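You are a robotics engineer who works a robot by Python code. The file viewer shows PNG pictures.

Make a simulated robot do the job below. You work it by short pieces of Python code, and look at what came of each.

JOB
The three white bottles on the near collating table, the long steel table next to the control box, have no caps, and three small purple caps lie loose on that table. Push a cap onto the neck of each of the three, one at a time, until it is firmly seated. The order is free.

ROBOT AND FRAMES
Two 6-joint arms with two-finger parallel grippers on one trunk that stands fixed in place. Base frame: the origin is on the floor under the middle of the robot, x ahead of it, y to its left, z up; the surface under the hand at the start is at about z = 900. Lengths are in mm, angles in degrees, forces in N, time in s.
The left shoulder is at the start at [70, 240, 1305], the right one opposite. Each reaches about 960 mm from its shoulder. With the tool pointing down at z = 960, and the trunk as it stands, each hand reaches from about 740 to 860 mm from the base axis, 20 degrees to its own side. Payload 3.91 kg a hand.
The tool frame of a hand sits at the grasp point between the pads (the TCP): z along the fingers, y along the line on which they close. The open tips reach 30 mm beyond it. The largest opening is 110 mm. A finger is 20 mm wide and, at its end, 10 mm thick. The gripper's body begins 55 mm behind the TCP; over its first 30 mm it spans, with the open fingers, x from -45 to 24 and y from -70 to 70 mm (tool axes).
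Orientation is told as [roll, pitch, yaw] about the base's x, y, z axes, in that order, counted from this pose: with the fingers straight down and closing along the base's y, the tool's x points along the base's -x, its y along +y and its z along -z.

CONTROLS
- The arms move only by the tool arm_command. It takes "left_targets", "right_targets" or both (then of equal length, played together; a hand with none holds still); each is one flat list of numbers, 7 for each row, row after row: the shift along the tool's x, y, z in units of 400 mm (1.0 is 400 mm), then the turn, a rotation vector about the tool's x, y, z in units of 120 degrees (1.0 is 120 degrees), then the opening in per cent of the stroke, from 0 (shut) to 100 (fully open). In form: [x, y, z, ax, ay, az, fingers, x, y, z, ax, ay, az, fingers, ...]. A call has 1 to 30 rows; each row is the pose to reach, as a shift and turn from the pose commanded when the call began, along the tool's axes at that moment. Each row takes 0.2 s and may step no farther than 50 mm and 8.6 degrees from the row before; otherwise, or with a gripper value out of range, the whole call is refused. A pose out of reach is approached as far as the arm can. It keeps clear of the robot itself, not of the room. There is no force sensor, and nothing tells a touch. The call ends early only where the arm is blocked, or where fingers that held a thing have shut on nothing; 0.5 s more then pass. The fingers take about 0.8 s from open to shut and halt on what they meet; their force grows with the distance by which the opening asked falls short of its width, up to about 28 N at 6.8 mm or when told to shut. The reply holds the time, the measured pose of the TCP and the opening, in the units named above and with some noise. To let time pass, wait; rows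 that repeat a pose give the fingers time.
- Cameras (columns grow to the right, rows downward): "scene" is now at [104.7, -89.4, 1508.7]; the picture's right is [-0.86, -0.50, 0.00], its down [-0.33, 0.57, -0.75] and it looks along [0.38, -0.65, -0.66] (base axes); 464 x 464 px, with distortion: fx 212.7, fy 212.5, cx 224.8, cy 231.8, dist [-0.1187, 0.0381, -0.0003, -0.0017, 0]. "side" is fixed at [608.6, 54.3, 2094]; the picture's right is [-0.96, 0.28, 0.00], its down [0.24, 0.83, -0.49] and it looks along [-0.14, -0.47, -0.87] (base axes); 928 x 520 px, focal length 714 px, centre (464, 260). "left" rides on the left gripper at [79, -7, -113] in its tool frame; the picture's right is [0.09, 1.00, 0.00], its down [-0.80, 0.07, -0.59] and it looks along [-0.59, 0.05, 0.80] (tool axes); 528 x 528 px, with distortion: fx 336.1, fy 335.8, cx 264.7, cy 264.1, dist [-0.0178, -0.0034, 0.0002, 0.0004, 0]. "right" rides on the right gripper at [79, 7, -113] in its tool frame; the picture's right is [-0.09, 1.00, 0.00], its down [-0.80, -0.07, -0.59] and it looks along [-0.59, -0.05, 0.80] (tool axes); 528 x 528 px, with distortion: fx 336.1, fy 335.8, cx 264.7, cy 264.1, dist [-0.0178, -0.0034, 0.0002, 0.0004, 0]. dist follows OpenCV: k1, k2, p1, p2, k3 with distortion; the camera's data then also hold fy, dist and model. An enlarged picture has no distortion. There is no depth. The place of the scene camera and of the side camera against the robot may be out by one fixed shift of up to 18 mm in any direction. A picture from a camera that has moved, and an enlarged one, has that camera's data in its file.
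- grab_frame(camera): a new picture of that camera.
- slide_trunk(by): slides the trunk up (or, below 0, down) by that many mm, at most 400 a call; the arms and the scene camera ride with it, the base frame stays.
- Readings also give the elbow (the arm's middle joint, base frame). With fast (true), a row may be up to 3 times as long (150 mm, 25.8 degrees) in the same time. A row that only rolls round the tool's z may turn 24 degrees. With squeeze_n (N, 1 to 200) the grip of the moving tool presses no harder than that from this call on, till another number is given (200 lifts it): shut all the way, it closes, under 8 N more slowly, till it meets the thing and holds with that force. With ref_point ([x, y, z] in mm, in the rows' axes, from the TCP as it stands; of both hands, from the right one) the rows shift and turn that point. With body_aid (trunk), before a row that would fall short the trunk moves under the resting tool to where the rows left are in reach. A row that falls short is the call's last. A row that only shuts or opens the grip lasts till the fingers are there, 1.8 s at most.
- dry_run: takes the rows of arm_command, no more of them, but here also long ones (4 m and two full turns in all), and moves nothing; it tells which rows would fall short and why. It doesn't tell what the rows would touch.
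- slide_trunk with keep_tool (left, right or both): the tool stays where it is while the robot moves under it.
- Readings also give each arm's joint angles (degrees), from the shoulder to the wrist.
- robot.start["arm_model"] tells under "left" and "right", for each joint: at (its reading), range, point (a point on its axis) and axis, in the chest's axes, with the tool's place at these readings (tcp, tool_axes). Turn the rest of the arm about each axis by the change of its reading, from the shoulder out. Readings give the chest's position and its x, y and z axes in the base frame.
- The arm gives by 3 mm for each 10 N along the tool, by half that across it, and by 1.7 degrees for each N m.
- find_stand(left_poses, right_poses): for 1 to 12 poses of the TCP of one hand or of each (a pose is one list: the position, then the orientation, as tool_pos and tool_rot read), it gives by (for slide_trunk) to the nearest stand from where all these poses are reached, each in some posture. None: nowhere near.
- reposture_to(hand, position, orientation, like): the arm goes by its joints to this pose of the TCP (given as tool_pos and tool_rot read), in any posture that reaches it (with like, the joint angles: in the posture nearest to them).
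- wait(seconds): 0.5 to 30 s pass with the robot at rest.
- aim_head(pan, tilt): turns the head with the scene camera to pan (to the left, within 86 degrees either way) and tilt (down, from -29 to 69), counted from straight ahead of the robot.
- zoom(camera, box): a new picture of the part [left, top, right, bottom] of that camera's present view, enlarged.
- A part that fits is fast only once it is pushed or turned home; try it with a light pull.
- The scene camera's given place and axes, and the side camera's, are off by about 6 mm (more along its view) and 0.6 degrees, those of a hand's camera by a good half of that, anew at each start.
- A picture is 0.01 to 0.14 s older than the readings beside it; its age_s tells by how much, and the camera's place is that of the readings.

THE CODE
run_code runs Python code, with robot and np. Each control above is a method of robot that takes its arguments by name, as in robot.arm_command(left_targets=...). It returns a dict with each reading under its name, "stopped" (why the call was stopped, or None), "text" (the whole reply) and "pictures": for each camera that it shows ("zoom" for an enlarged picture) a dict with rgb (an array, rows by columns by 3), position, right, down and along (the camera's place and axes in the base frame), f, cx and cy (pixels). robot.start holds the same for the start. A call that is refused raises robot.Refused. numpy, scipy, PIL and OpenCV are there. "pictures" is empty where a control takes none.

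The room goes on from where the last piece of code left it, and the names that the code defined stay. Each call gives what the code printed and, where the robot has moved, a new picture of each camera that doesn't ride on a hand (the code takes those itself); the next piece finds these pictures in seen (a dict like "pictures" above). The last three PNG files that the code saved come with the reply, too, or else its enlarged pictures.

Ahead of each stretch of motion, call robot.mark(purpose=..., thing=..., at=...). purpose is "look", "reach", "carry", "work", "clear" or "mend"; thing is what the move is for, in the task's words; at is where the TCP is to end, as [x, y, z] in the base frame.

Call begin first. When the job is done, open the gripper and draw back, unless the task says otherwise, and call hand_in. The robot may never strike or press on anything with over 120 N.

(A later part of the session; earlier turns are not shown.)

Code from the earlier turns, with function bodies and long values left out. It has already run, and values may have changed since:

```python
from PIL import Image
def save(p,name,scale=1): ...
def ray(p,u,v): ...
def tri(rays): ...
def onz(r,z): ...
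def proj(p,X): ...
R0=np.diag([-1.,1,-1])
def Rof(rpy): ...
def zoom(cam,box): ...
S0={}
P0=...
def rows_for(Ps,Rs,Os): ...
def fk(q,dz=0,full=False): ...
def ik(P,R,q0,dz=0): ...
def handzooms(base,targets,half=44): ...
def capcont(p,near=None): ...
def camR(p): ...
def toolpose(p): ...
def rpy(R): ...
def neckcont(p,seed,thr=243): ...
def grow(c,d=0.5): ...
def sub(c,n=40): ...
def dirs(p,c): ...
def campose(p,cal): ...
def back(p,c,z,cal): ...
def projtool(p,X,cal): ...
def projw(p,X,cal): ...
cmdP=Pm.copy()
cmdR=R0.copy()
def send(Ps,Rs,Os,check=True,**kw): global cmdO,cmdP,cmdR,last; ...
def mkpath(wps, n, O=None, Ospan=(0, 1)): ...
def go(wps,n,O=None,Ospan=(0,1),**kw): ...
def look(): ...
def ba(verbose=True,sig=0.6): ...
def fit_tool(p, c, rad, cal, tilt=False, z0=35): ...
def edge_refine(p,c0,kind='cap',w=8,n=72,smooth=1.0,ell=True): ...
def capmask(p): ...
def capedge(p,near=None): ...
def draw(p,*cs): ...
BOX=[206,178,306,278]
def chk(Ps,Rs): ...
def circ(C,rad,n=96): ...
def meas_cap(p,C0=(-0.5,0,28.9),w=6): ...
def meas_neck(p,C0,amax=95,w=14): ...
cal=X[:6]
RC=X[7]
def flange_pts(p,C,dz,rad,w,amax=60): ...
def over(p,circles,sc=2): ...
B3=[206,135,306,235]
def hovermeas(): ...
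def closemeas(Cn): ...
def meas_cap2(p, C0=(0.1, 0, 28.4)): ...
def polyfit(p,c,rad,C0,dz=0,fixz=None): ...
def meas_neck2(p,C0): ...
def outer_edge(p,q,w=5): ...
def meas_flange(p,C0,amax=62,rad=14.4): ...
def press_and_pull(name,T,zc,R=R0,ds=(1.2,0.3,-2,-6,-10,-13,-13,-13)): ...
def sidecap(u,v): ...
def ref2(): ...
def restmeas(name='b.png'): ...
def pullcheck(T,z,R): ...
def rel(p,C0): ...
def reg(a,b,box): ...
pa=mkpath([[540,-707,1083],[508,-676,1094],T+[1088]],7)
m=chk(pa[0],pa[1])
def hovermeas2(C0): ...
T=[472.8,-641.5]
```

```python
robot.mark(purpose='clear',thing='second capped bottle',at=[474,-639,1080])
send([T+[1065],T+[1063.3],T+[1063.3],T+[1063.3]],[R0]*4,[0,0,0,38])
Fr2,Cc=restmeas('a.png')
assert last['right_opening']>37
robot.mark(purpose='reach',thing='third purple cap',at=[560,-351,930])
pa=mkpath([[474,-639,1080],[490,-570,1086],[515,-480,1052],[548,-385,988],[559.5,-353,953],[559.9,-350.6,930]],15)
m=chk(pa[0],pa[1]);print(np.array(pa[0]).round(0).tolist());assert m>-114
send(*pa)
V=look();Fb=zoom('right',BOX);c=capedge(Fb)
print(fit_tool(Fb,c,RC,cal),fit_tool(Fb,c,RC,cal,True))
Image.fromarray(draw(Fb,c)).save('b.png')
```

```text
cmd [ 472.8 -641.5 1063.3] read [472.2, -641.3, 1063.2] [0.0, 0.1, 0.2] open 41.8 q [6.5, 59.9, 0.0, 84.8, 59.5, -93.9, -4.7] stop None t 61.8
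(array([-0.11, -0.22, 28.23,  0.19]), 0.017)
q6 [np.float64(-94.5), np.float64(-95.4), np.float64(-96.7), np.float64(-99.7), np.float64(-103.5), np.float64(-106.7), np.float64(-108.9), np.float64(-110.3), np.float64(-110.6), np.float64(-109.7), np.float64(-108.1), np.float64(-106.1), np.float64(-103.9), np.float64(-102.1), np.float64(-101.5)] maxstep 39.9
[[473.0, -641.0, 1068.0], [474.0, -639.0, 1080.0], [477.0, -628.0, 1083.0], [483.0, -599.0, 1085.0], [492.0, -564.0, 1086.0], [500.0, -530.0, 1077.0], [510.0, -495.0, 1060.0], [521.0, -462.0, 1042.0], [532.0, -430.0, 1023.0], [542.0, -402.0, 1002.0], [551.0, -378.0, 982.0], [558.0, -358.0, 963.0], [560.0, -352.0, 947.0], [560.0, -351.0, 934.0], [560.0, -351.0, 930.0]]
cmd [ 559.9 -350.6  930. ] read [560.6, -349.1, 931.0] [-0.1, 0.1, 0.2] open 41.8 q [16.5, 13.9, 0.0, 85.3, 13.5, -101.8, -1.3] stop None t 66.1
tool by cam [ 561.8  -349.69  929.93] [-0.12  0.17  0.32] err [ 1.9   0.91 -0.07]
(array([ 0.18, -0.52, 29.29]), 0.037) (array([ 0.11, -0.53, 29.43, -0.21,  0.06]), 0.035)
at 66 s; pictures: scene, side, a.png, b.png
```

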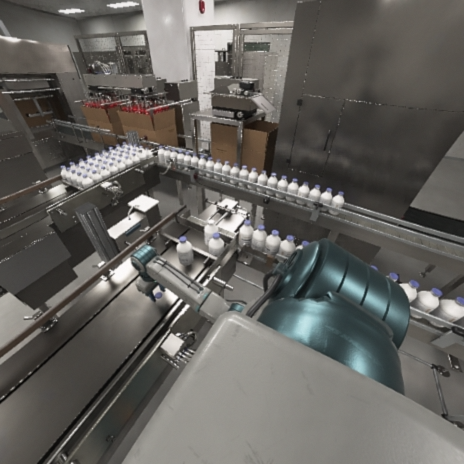

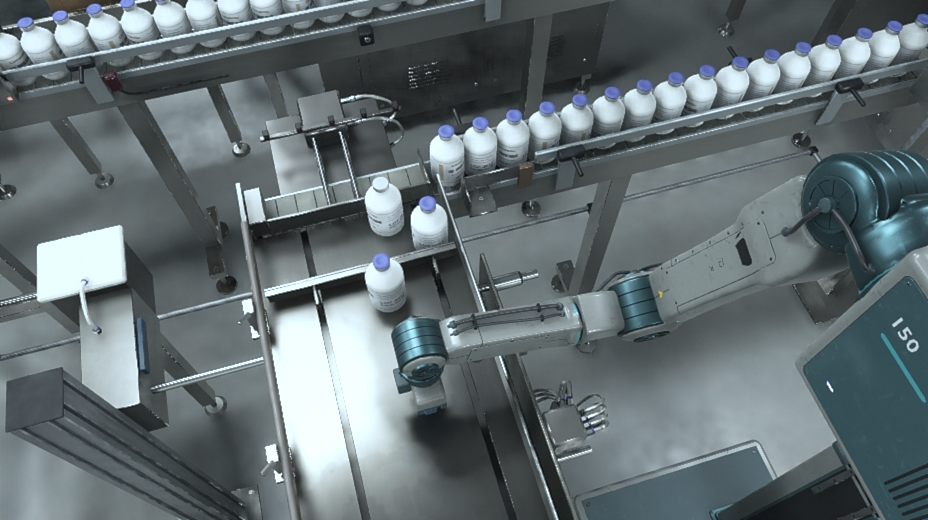

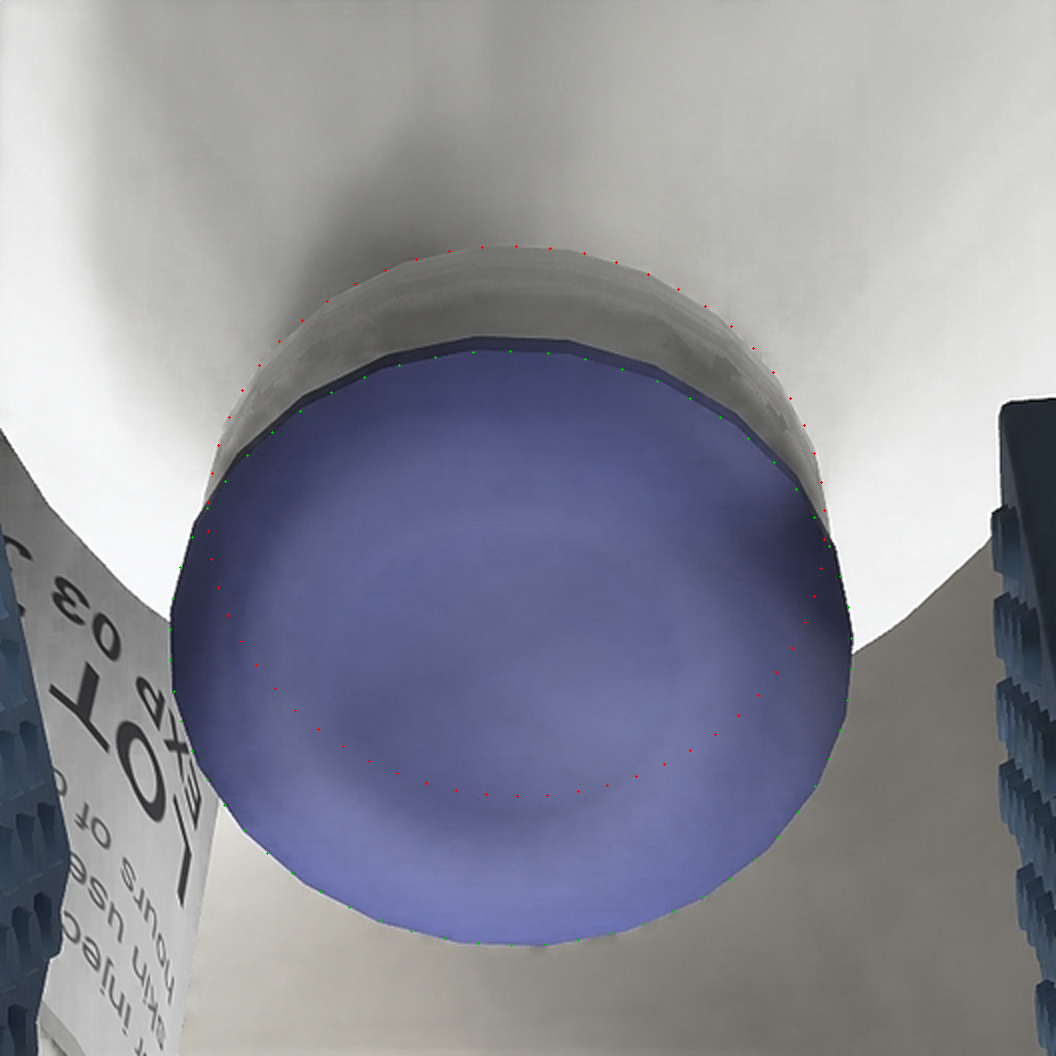

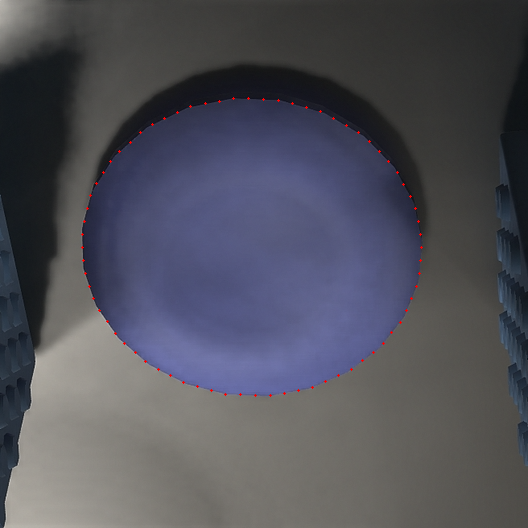

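```python
send([cmdP],[cmdR],[0],check=False,squeeze_n=15)
Fc=zoom('right',BOX);Cc,s,c=meas_cap(Fc,(0,0,29),8);ft=fit_tool(Fc,c,RC,cal,True);print('cap',Cc,s,ft)
assert 27<last['right_opening']<31 and abs(ft[0][3:]).max()<4
T=[543.2,-710.0]
pa=mkpath([[559.5,-353,960],[554,-410,1018],[544,-500,1078],[538,-600,1098],T+[1088]],15)
m=chk(pa[0],pa[1]);print(np.array(pa[0]).round(0).tolist());assert m>-114
robot.mark(purpose='carry',thing='third purple cap to the far bottle neck',at=[T[0],T[1],1064])
send(*pa)
V,F,N,Cc,Cn=hovermeas2(ft[0][:3])
```

```text
cmd [ 559.9 -350.6  930. ] read [560.4, -349.9, 931.1] [0.1, 0.0, 0.1] open 29.1 q [16.4, 14.0, 0.0, 85.5, 13.8, -101.7, -1.2] stop None t 67.3
cap [ 0.74 -0.1  28.21] 0.062 (array([ 0.54, -0.11, 28.58, -0.37, -0.64]), 0.047)
q6 [np.float64(-102.2), np.float64(-104.3), np.float64(-106.9), np.float64(-109.3), np.float64(-110.9), np.float64(-112.2), np.float64(-112.5), np.float64(-111.1), np.float64(-108.9), np.float64(-106.5), np.float64(-104.4), np.float64(-102.7), np.float64(-101.3), np.float64(-100.3), np.float64(-99.9)] maxstep 45.1
[[560.0, -351.0, 935.0], [560.0, -352.0, 949.0], [559.0, -356.0, 969.0], [557.0, -376.0, 992.0], [554.0, -407.0, 1016.0], [551.0, -440.0, 1042.0], [546.0, -477.0, 1068.0], [543.0, -517.0, 1083.0], [539.0, -561.0, 1094.0], [538.0, -602.0, 1098.0], [539.0, -639.0, 1097.0], [540.0, -669.0, 1095.0], [541.0, -691.0, 1092.0], [543.0, -705.0, 1089.0], [543.0, -710.0, 1088.0]]
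cmd [ 543.2 -710.  1088. ] read [542.6, -711.3, 1088.0] [0.2, 0.0, 0.1] open 29.1 q [29.9, 51.4, 0.0, 61.2, 43.7, -99.9, -22.6] stop None t 71.0
tool by cam [ 544.85 -710.87 1087.81] [ 0.15 -0.06  0.23] err [ 1.65 -0.87 -0.19]
cap (array([ 0.68, -0.15, 28.27, 15.28]), 0.03)
neck [-0.03  0.54 55.87  9.72] 0.012
at 71 s; pictures: scene, side, b.png, a.png
```

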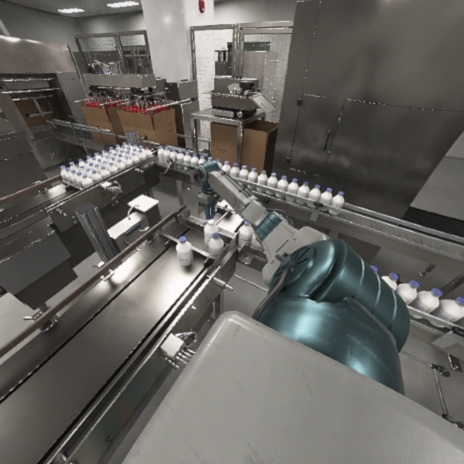

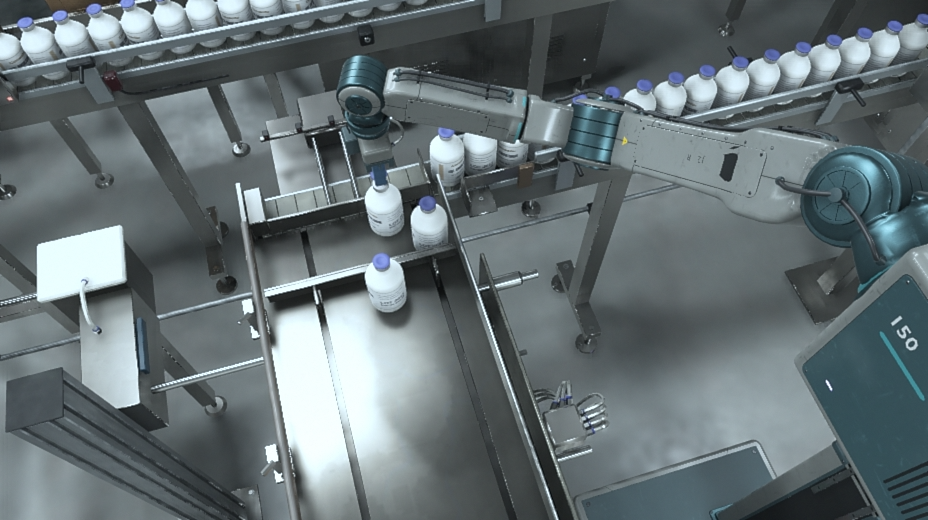

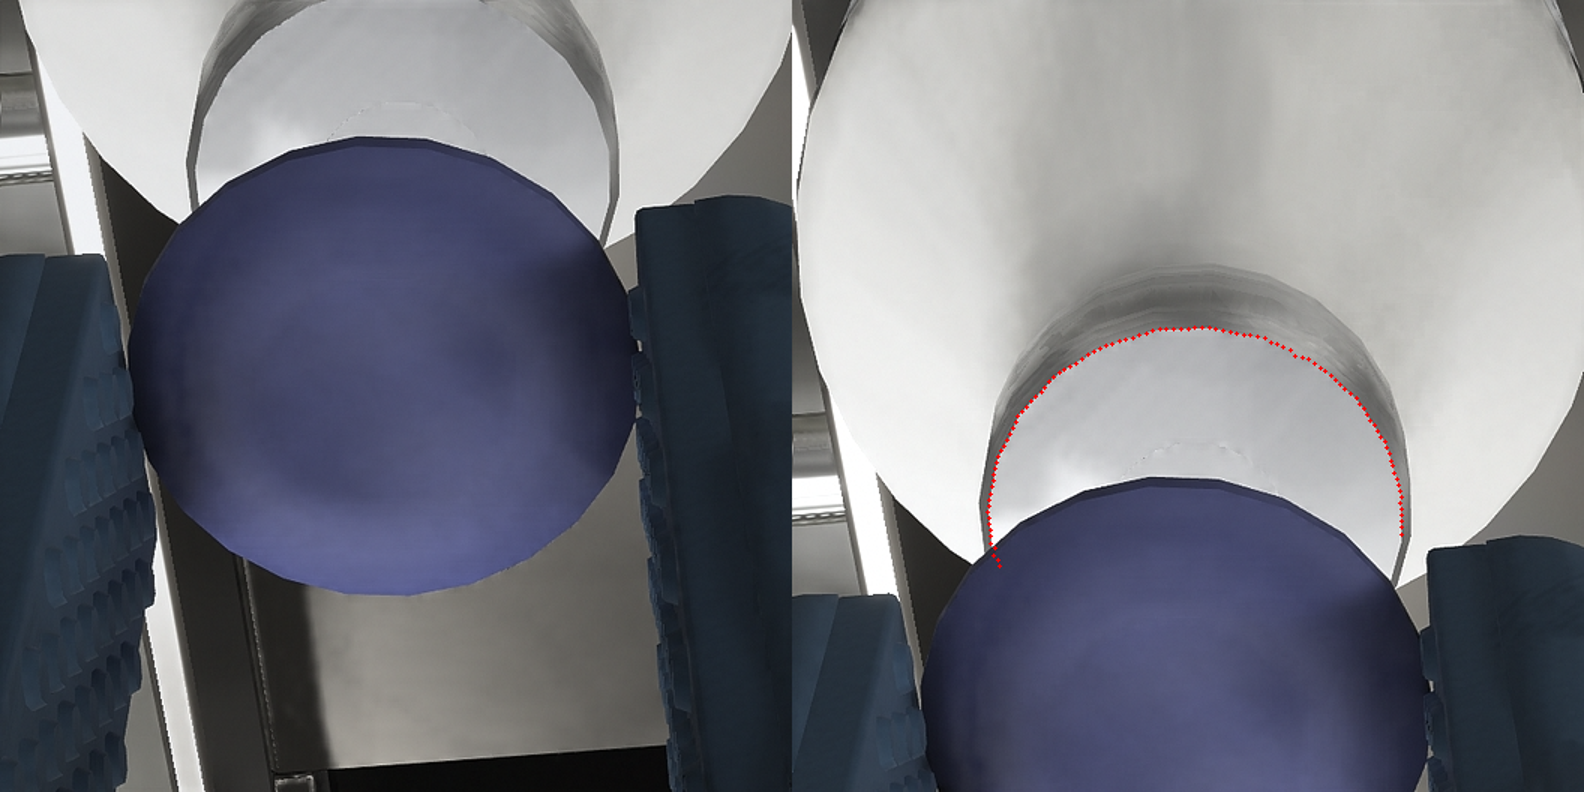

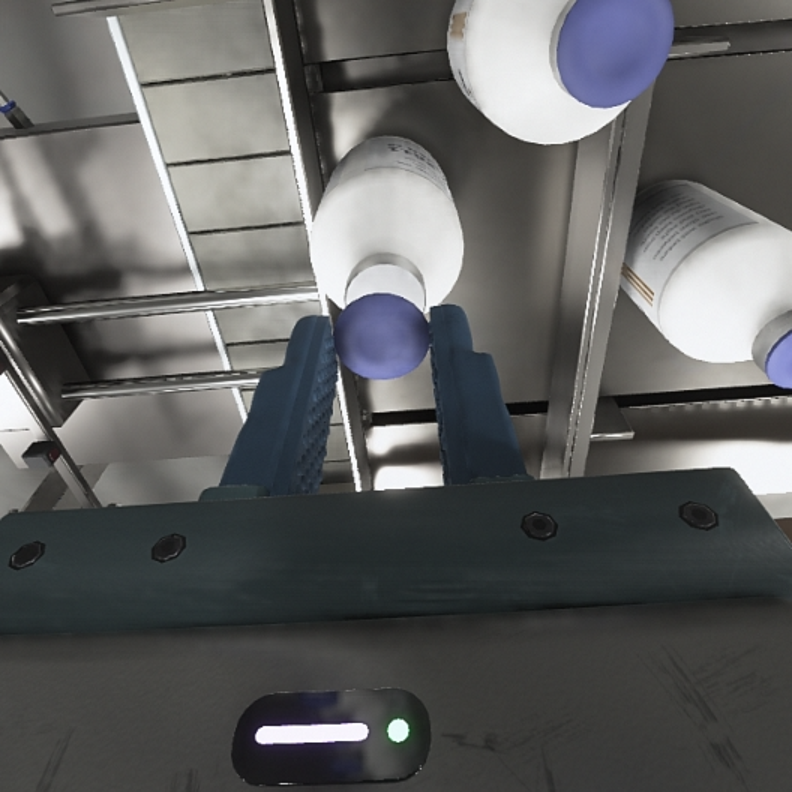

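```python
T=[543.8,-709.4]
go([T+[1075],T+[1065]],4)
Fe=closemeas([0.6,-0.15,33.0])
```

```text
cmd [ 543.8 -709.4 1065. ] read [544.0, -709.5, 1065.7] [0.2, 0.0, 0.1] open 29.1 q [29.2, 50.1, 0.0, 59.4, 42.7, -97.6, -23.3] stop None t 72.3
tool by cam [ 544.13 -708.6  1064.49] [ 0.22 -0.05  0.26] err [ 0.33  0.8  -0.51]
cap [ 0.91 -0.04 27.95] 0.118 (array([ 0.93,  0.03, 27.96, -0.08, -1.43]), 0.086)
at 72 s; pictures: scene, side, b.png, c.png
```

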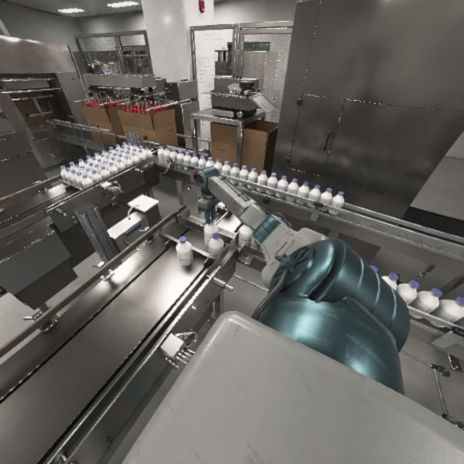

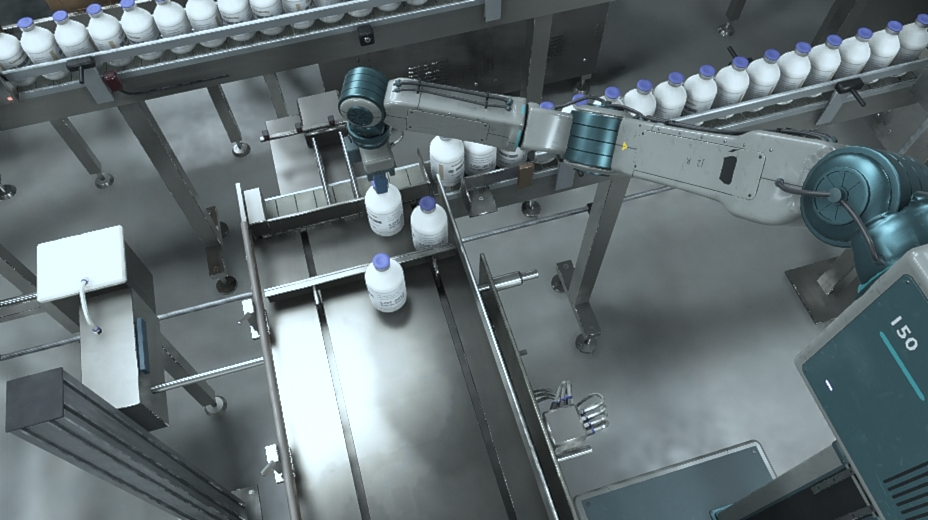

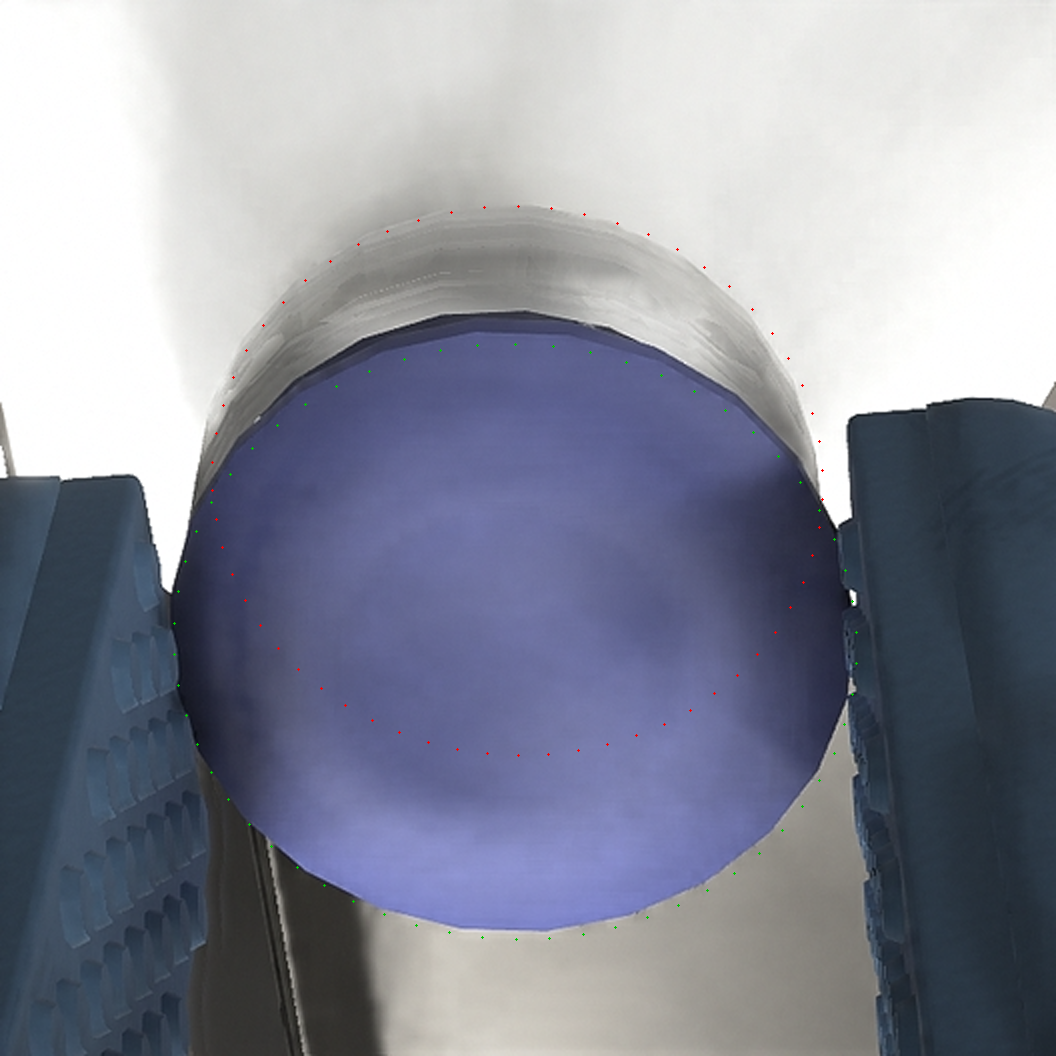

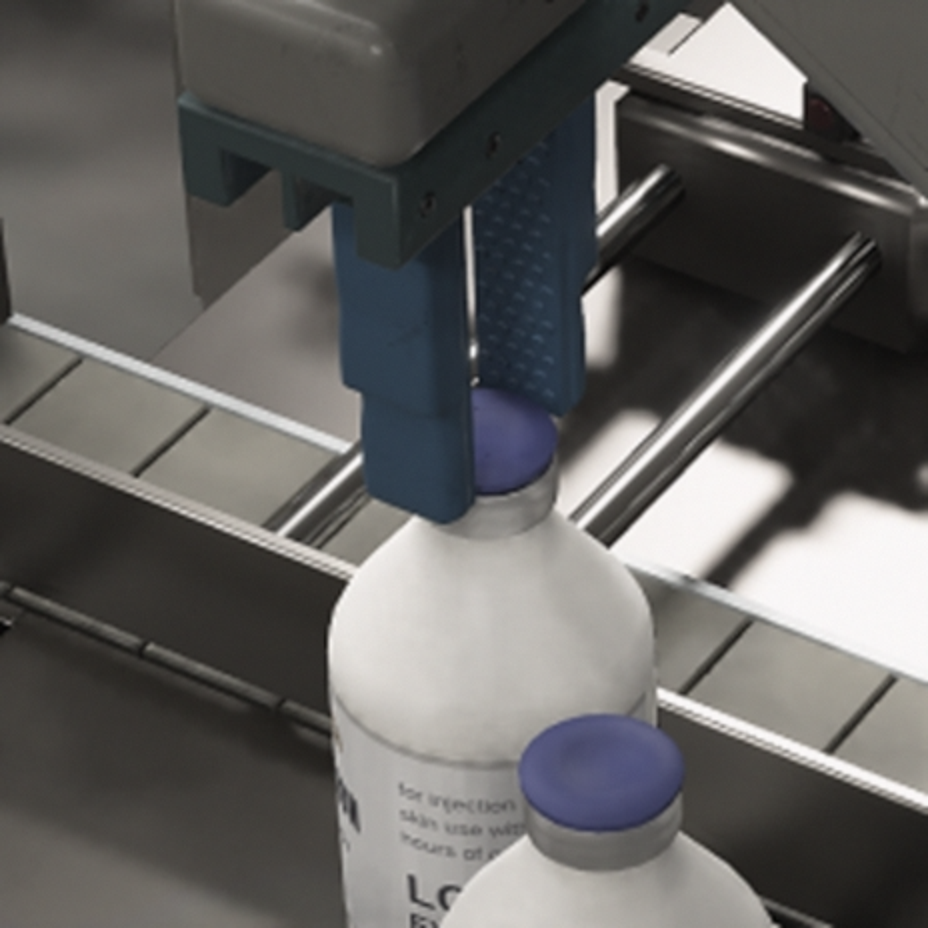

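```python
T=[543.8,-709.75]
Fp6,Fq6=press_and_pull('third',T,1063.2,R0,ds=(0.3,-2,-5,-8,-10,-10))
```

```text
cmd [ 543.8  -709.75 1053.2 ] read [543.3, -708.2, 1063.7] [-0.7, -0.4, 0.2] open 29.0 q [29.3, 49.8, 0.0, 59.0, 41.9, -96.7, -23.6] stop None t 73.5
tool by cam [ 545.65 -709.04 1063.95] [-0.69 -0.36  0.3 ] err [ 1.85  0.71 10.75]
(array([ 0.12, -0.11, 29.05,  2.99]), 0.055)
cmd [ 543.8  -709.75 1067.7 ] read [542.7, -710.2, 1067.4] [0.2, -0.1, 0.0] open 29.0 q [29.2, 50.4, 0.0, 59.6, 43.0, -97.8, -23.2] stop None t 74.8
tool by cam [ 543.75 -708.61 1066.71] [ 0.21 -0.07  0.2 ] err [-0.05  1.14 -0.99]
(array([-0.43, -0.13, 29.86,  0.67]), 0.048)
at 75 s; pictures: scene, side, a.png, b.png
```

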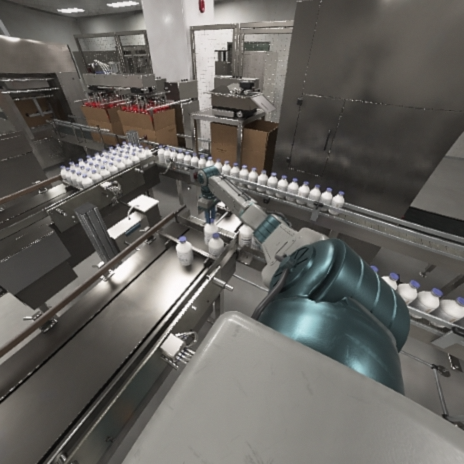

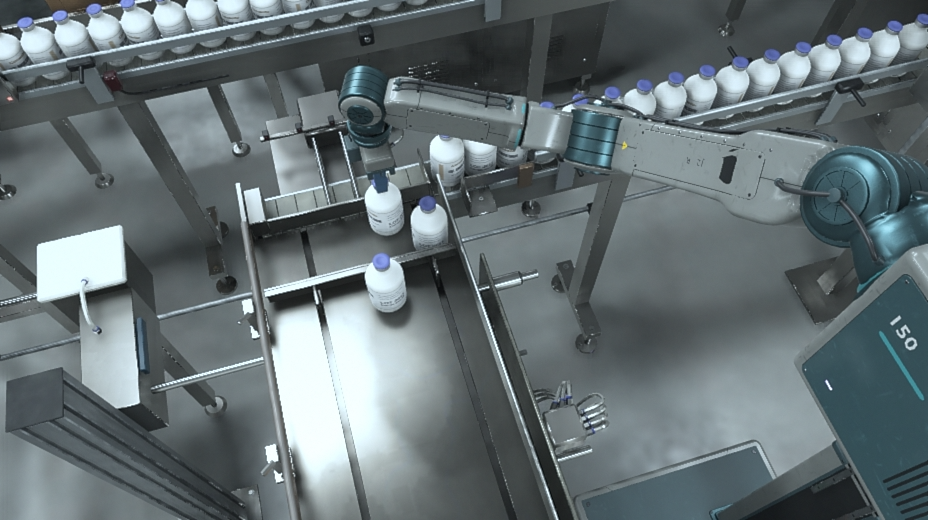

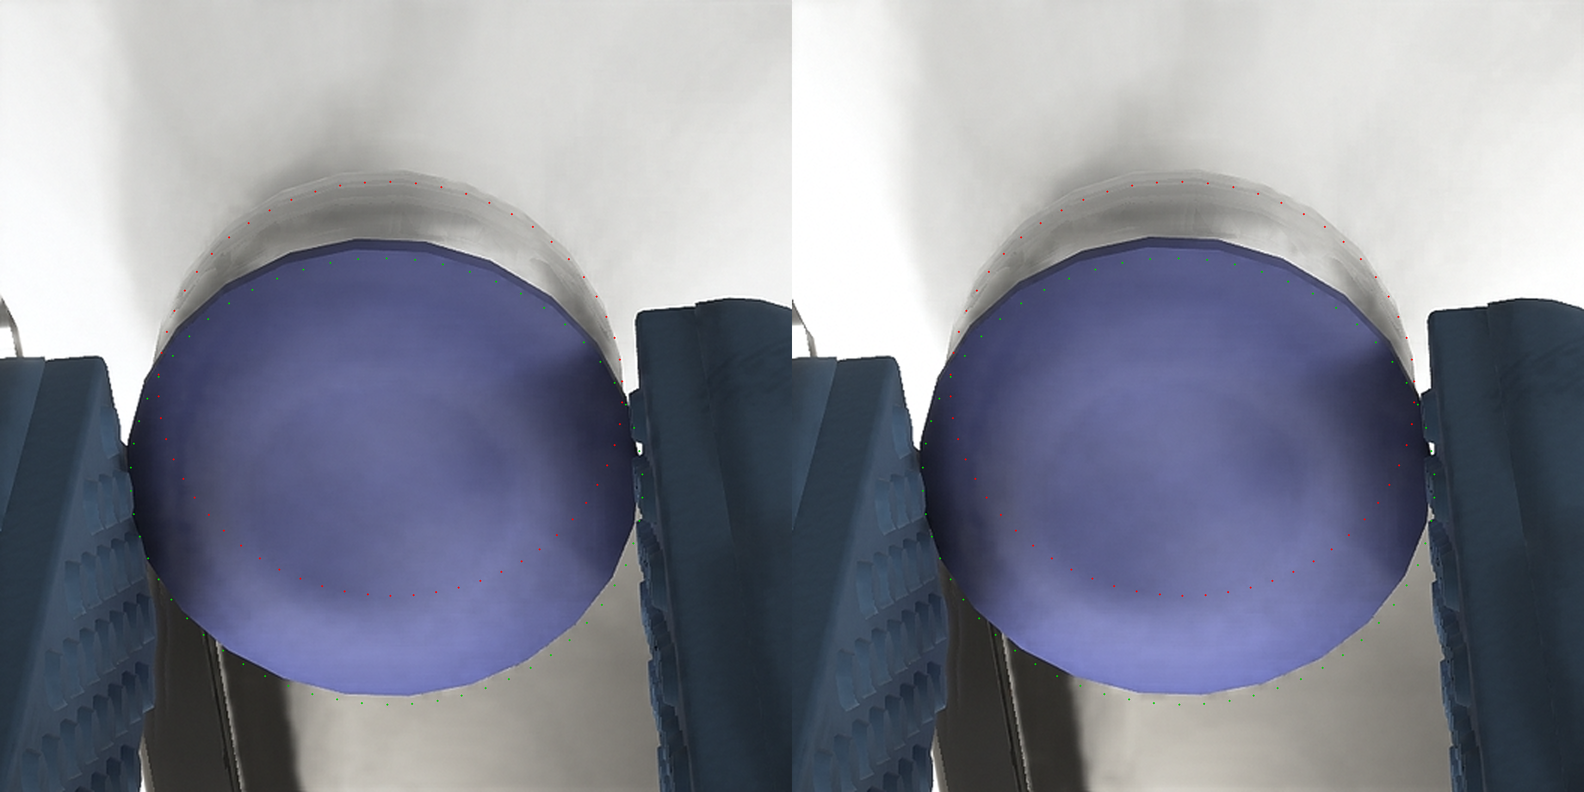

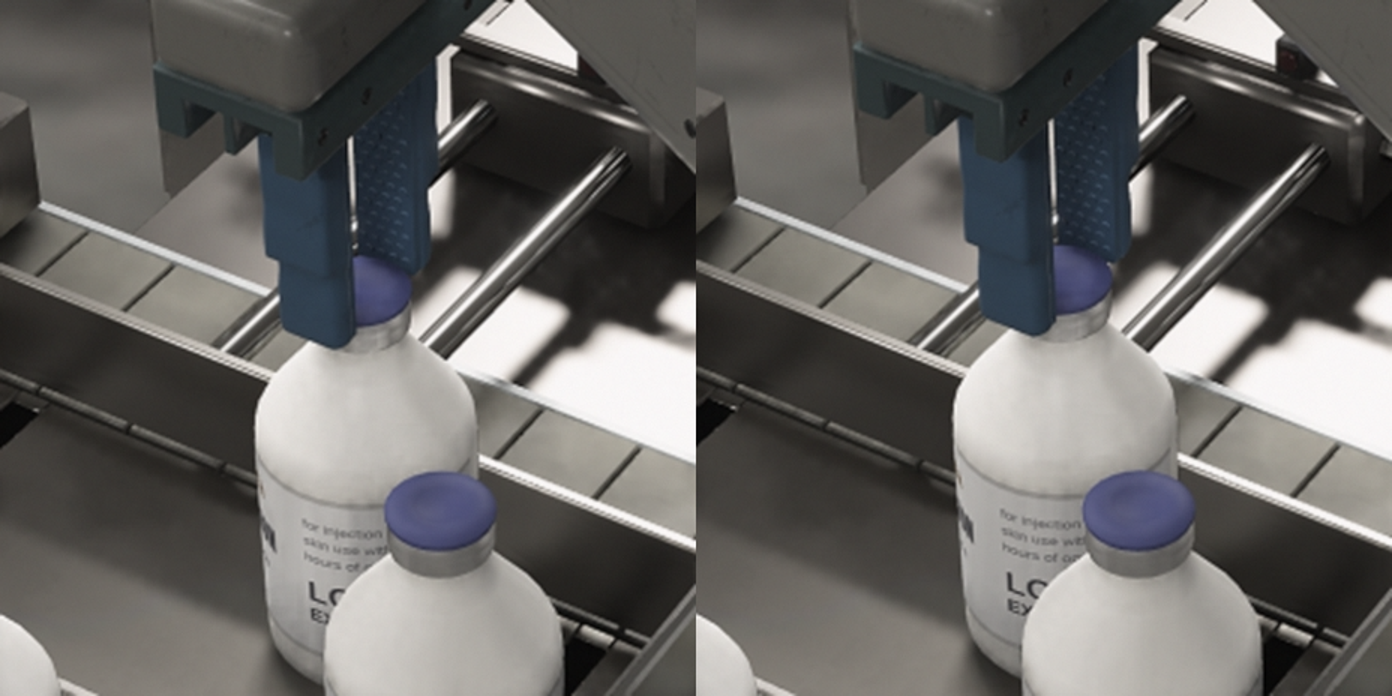

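```python
robot.mark(purpose='clear',thing='third capped bottle',at=[520,-700,1175])
send([T+[1065.2],T+[1063.4],T+[1063.4],T+[1063.4]],[R0]*4,[0,0,0,38])
Fr3,Cc=restmeas('a.png')
assert last['right_opening']>37
pa=mkpath([[543.5,-709.5,1090],[520,-700,1175]],6,O=100,Ospan=(0.1,0.7))
m=chk(pa[0],pa[1]);assert m>-114
send(*pa)
tl=[];t0=[]
for k in '123':
    u,v=proj(robot.start['pictures']['side'],P0[k]);p=zoom('side',[u-77,v-43,u+77,v+43])
    tl.append(p['rgb'][170:520,320:640]);t0.append(S0['side',k]['rgb'][170:520,320:640])
Image.fromarray(np.vstack([np.hstack(t0),np.hstack(tl)])).resize((1440,1050),Image.BICUBIC).save('b.png')
save(zoom('scene',[168,212,228,272]),'c.png',2)
```

```text
cmd [ 543.8  -709.75 1063.4 ] read [543.0, -710.2, 1063.4] [0.2, -0.1, 0.0] open 42.0 q [29.3, 50.1, 0.0, 59.0, 42.7, -97.3, -23.6] stop None t 76.3
(array([ 0.17,  1.19, 28.14, 14.88]), 0.017)
q6 [np.float64(-98.1), np.float64(-100.4), np.float64(-103.4), np.float64(-106.2), np.float64(-107.9), np.float64(-108.4)] maxstep 29.0
cmd [ 520. -700. 1175.] read [521.8, -700.2, 1174.6] [0.2, 0.0, 0.0] open 109.9 q [28.3, 58.7, 0.0, 72.6, 52.6, -108.3, -15.7] stop None t 78.1
at 78 s; pictures: scene, side, a.png, b.png, c.png
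```

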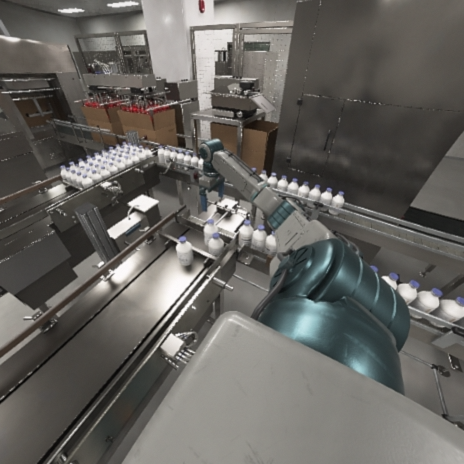

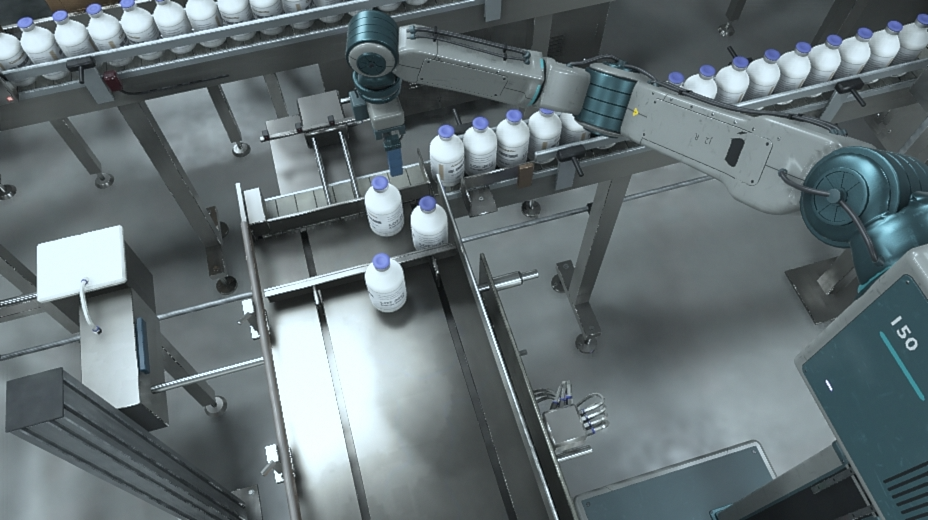

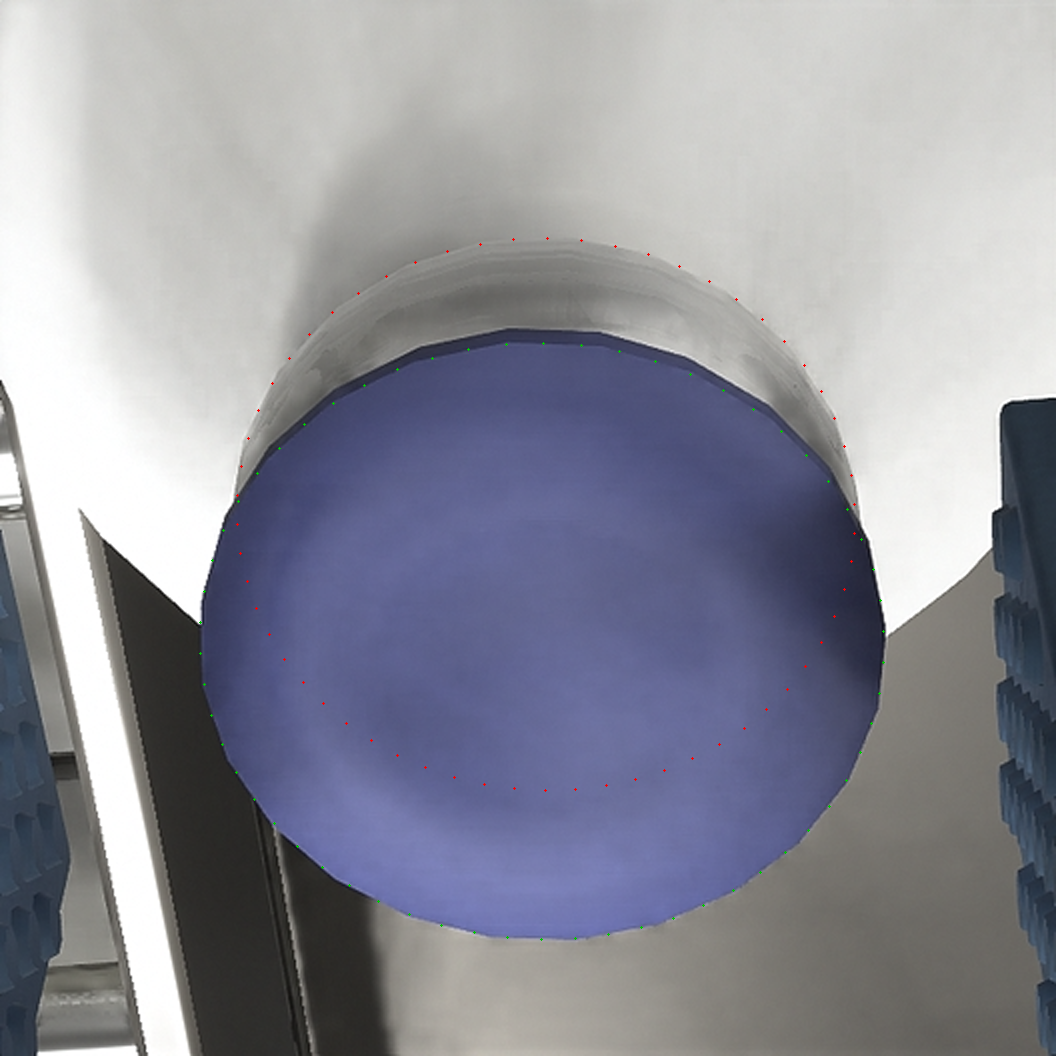

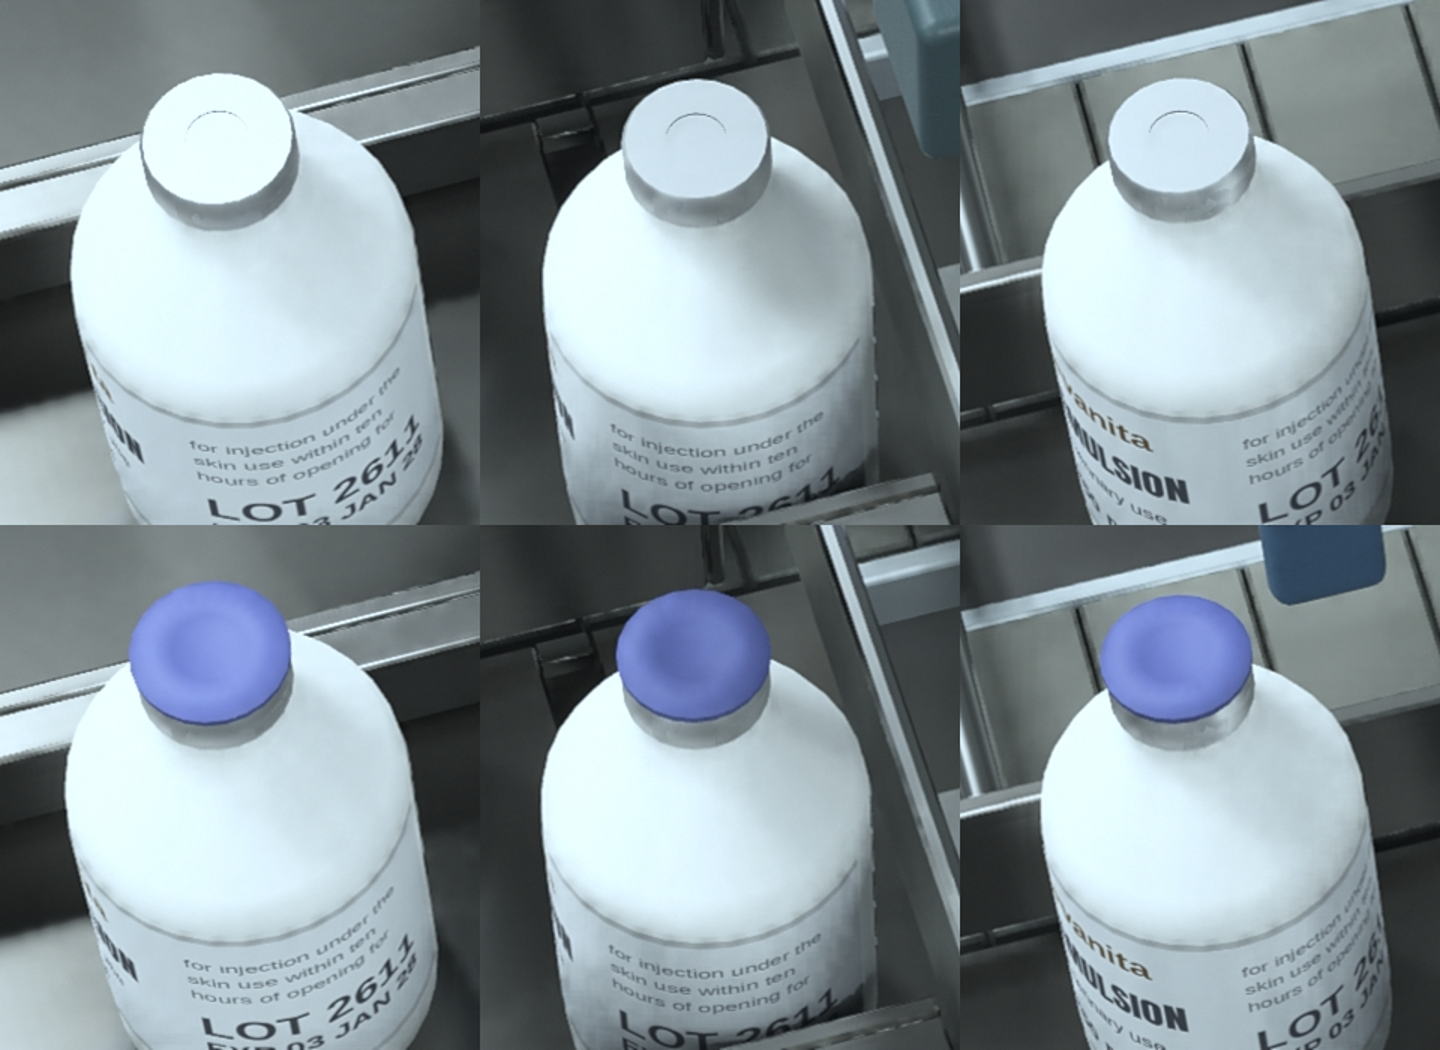

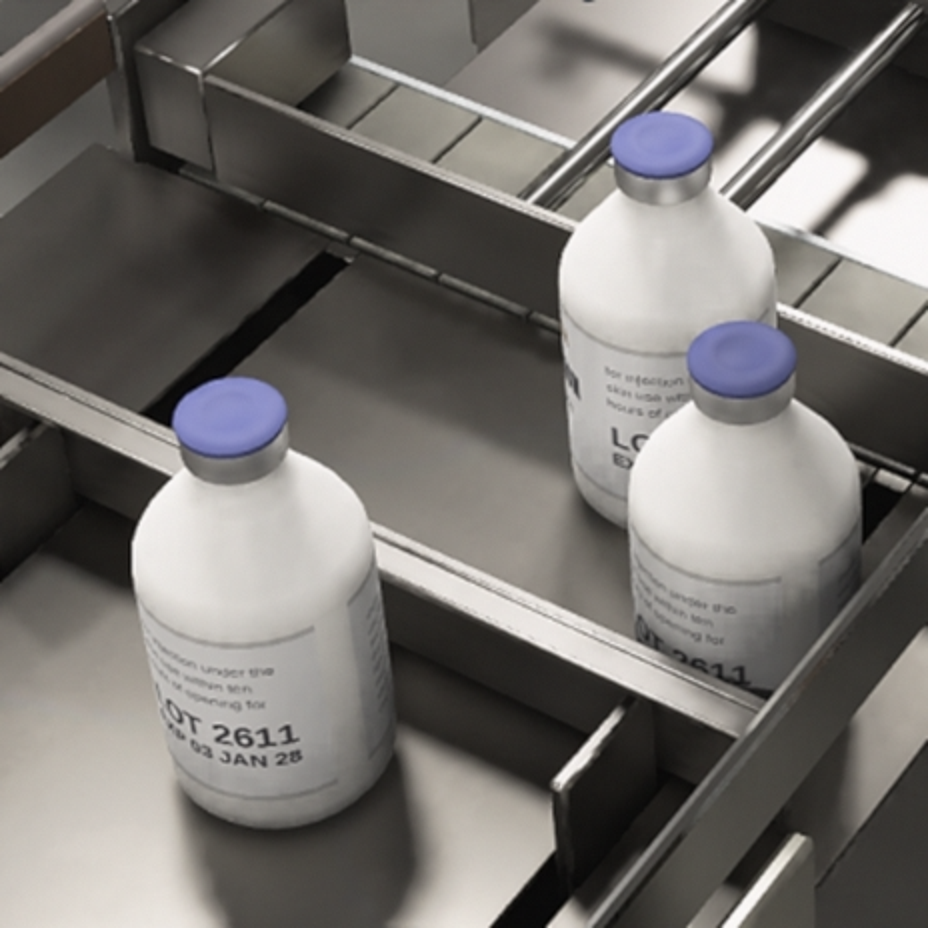

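Request:
hand_in()

```text
Handed in.
```

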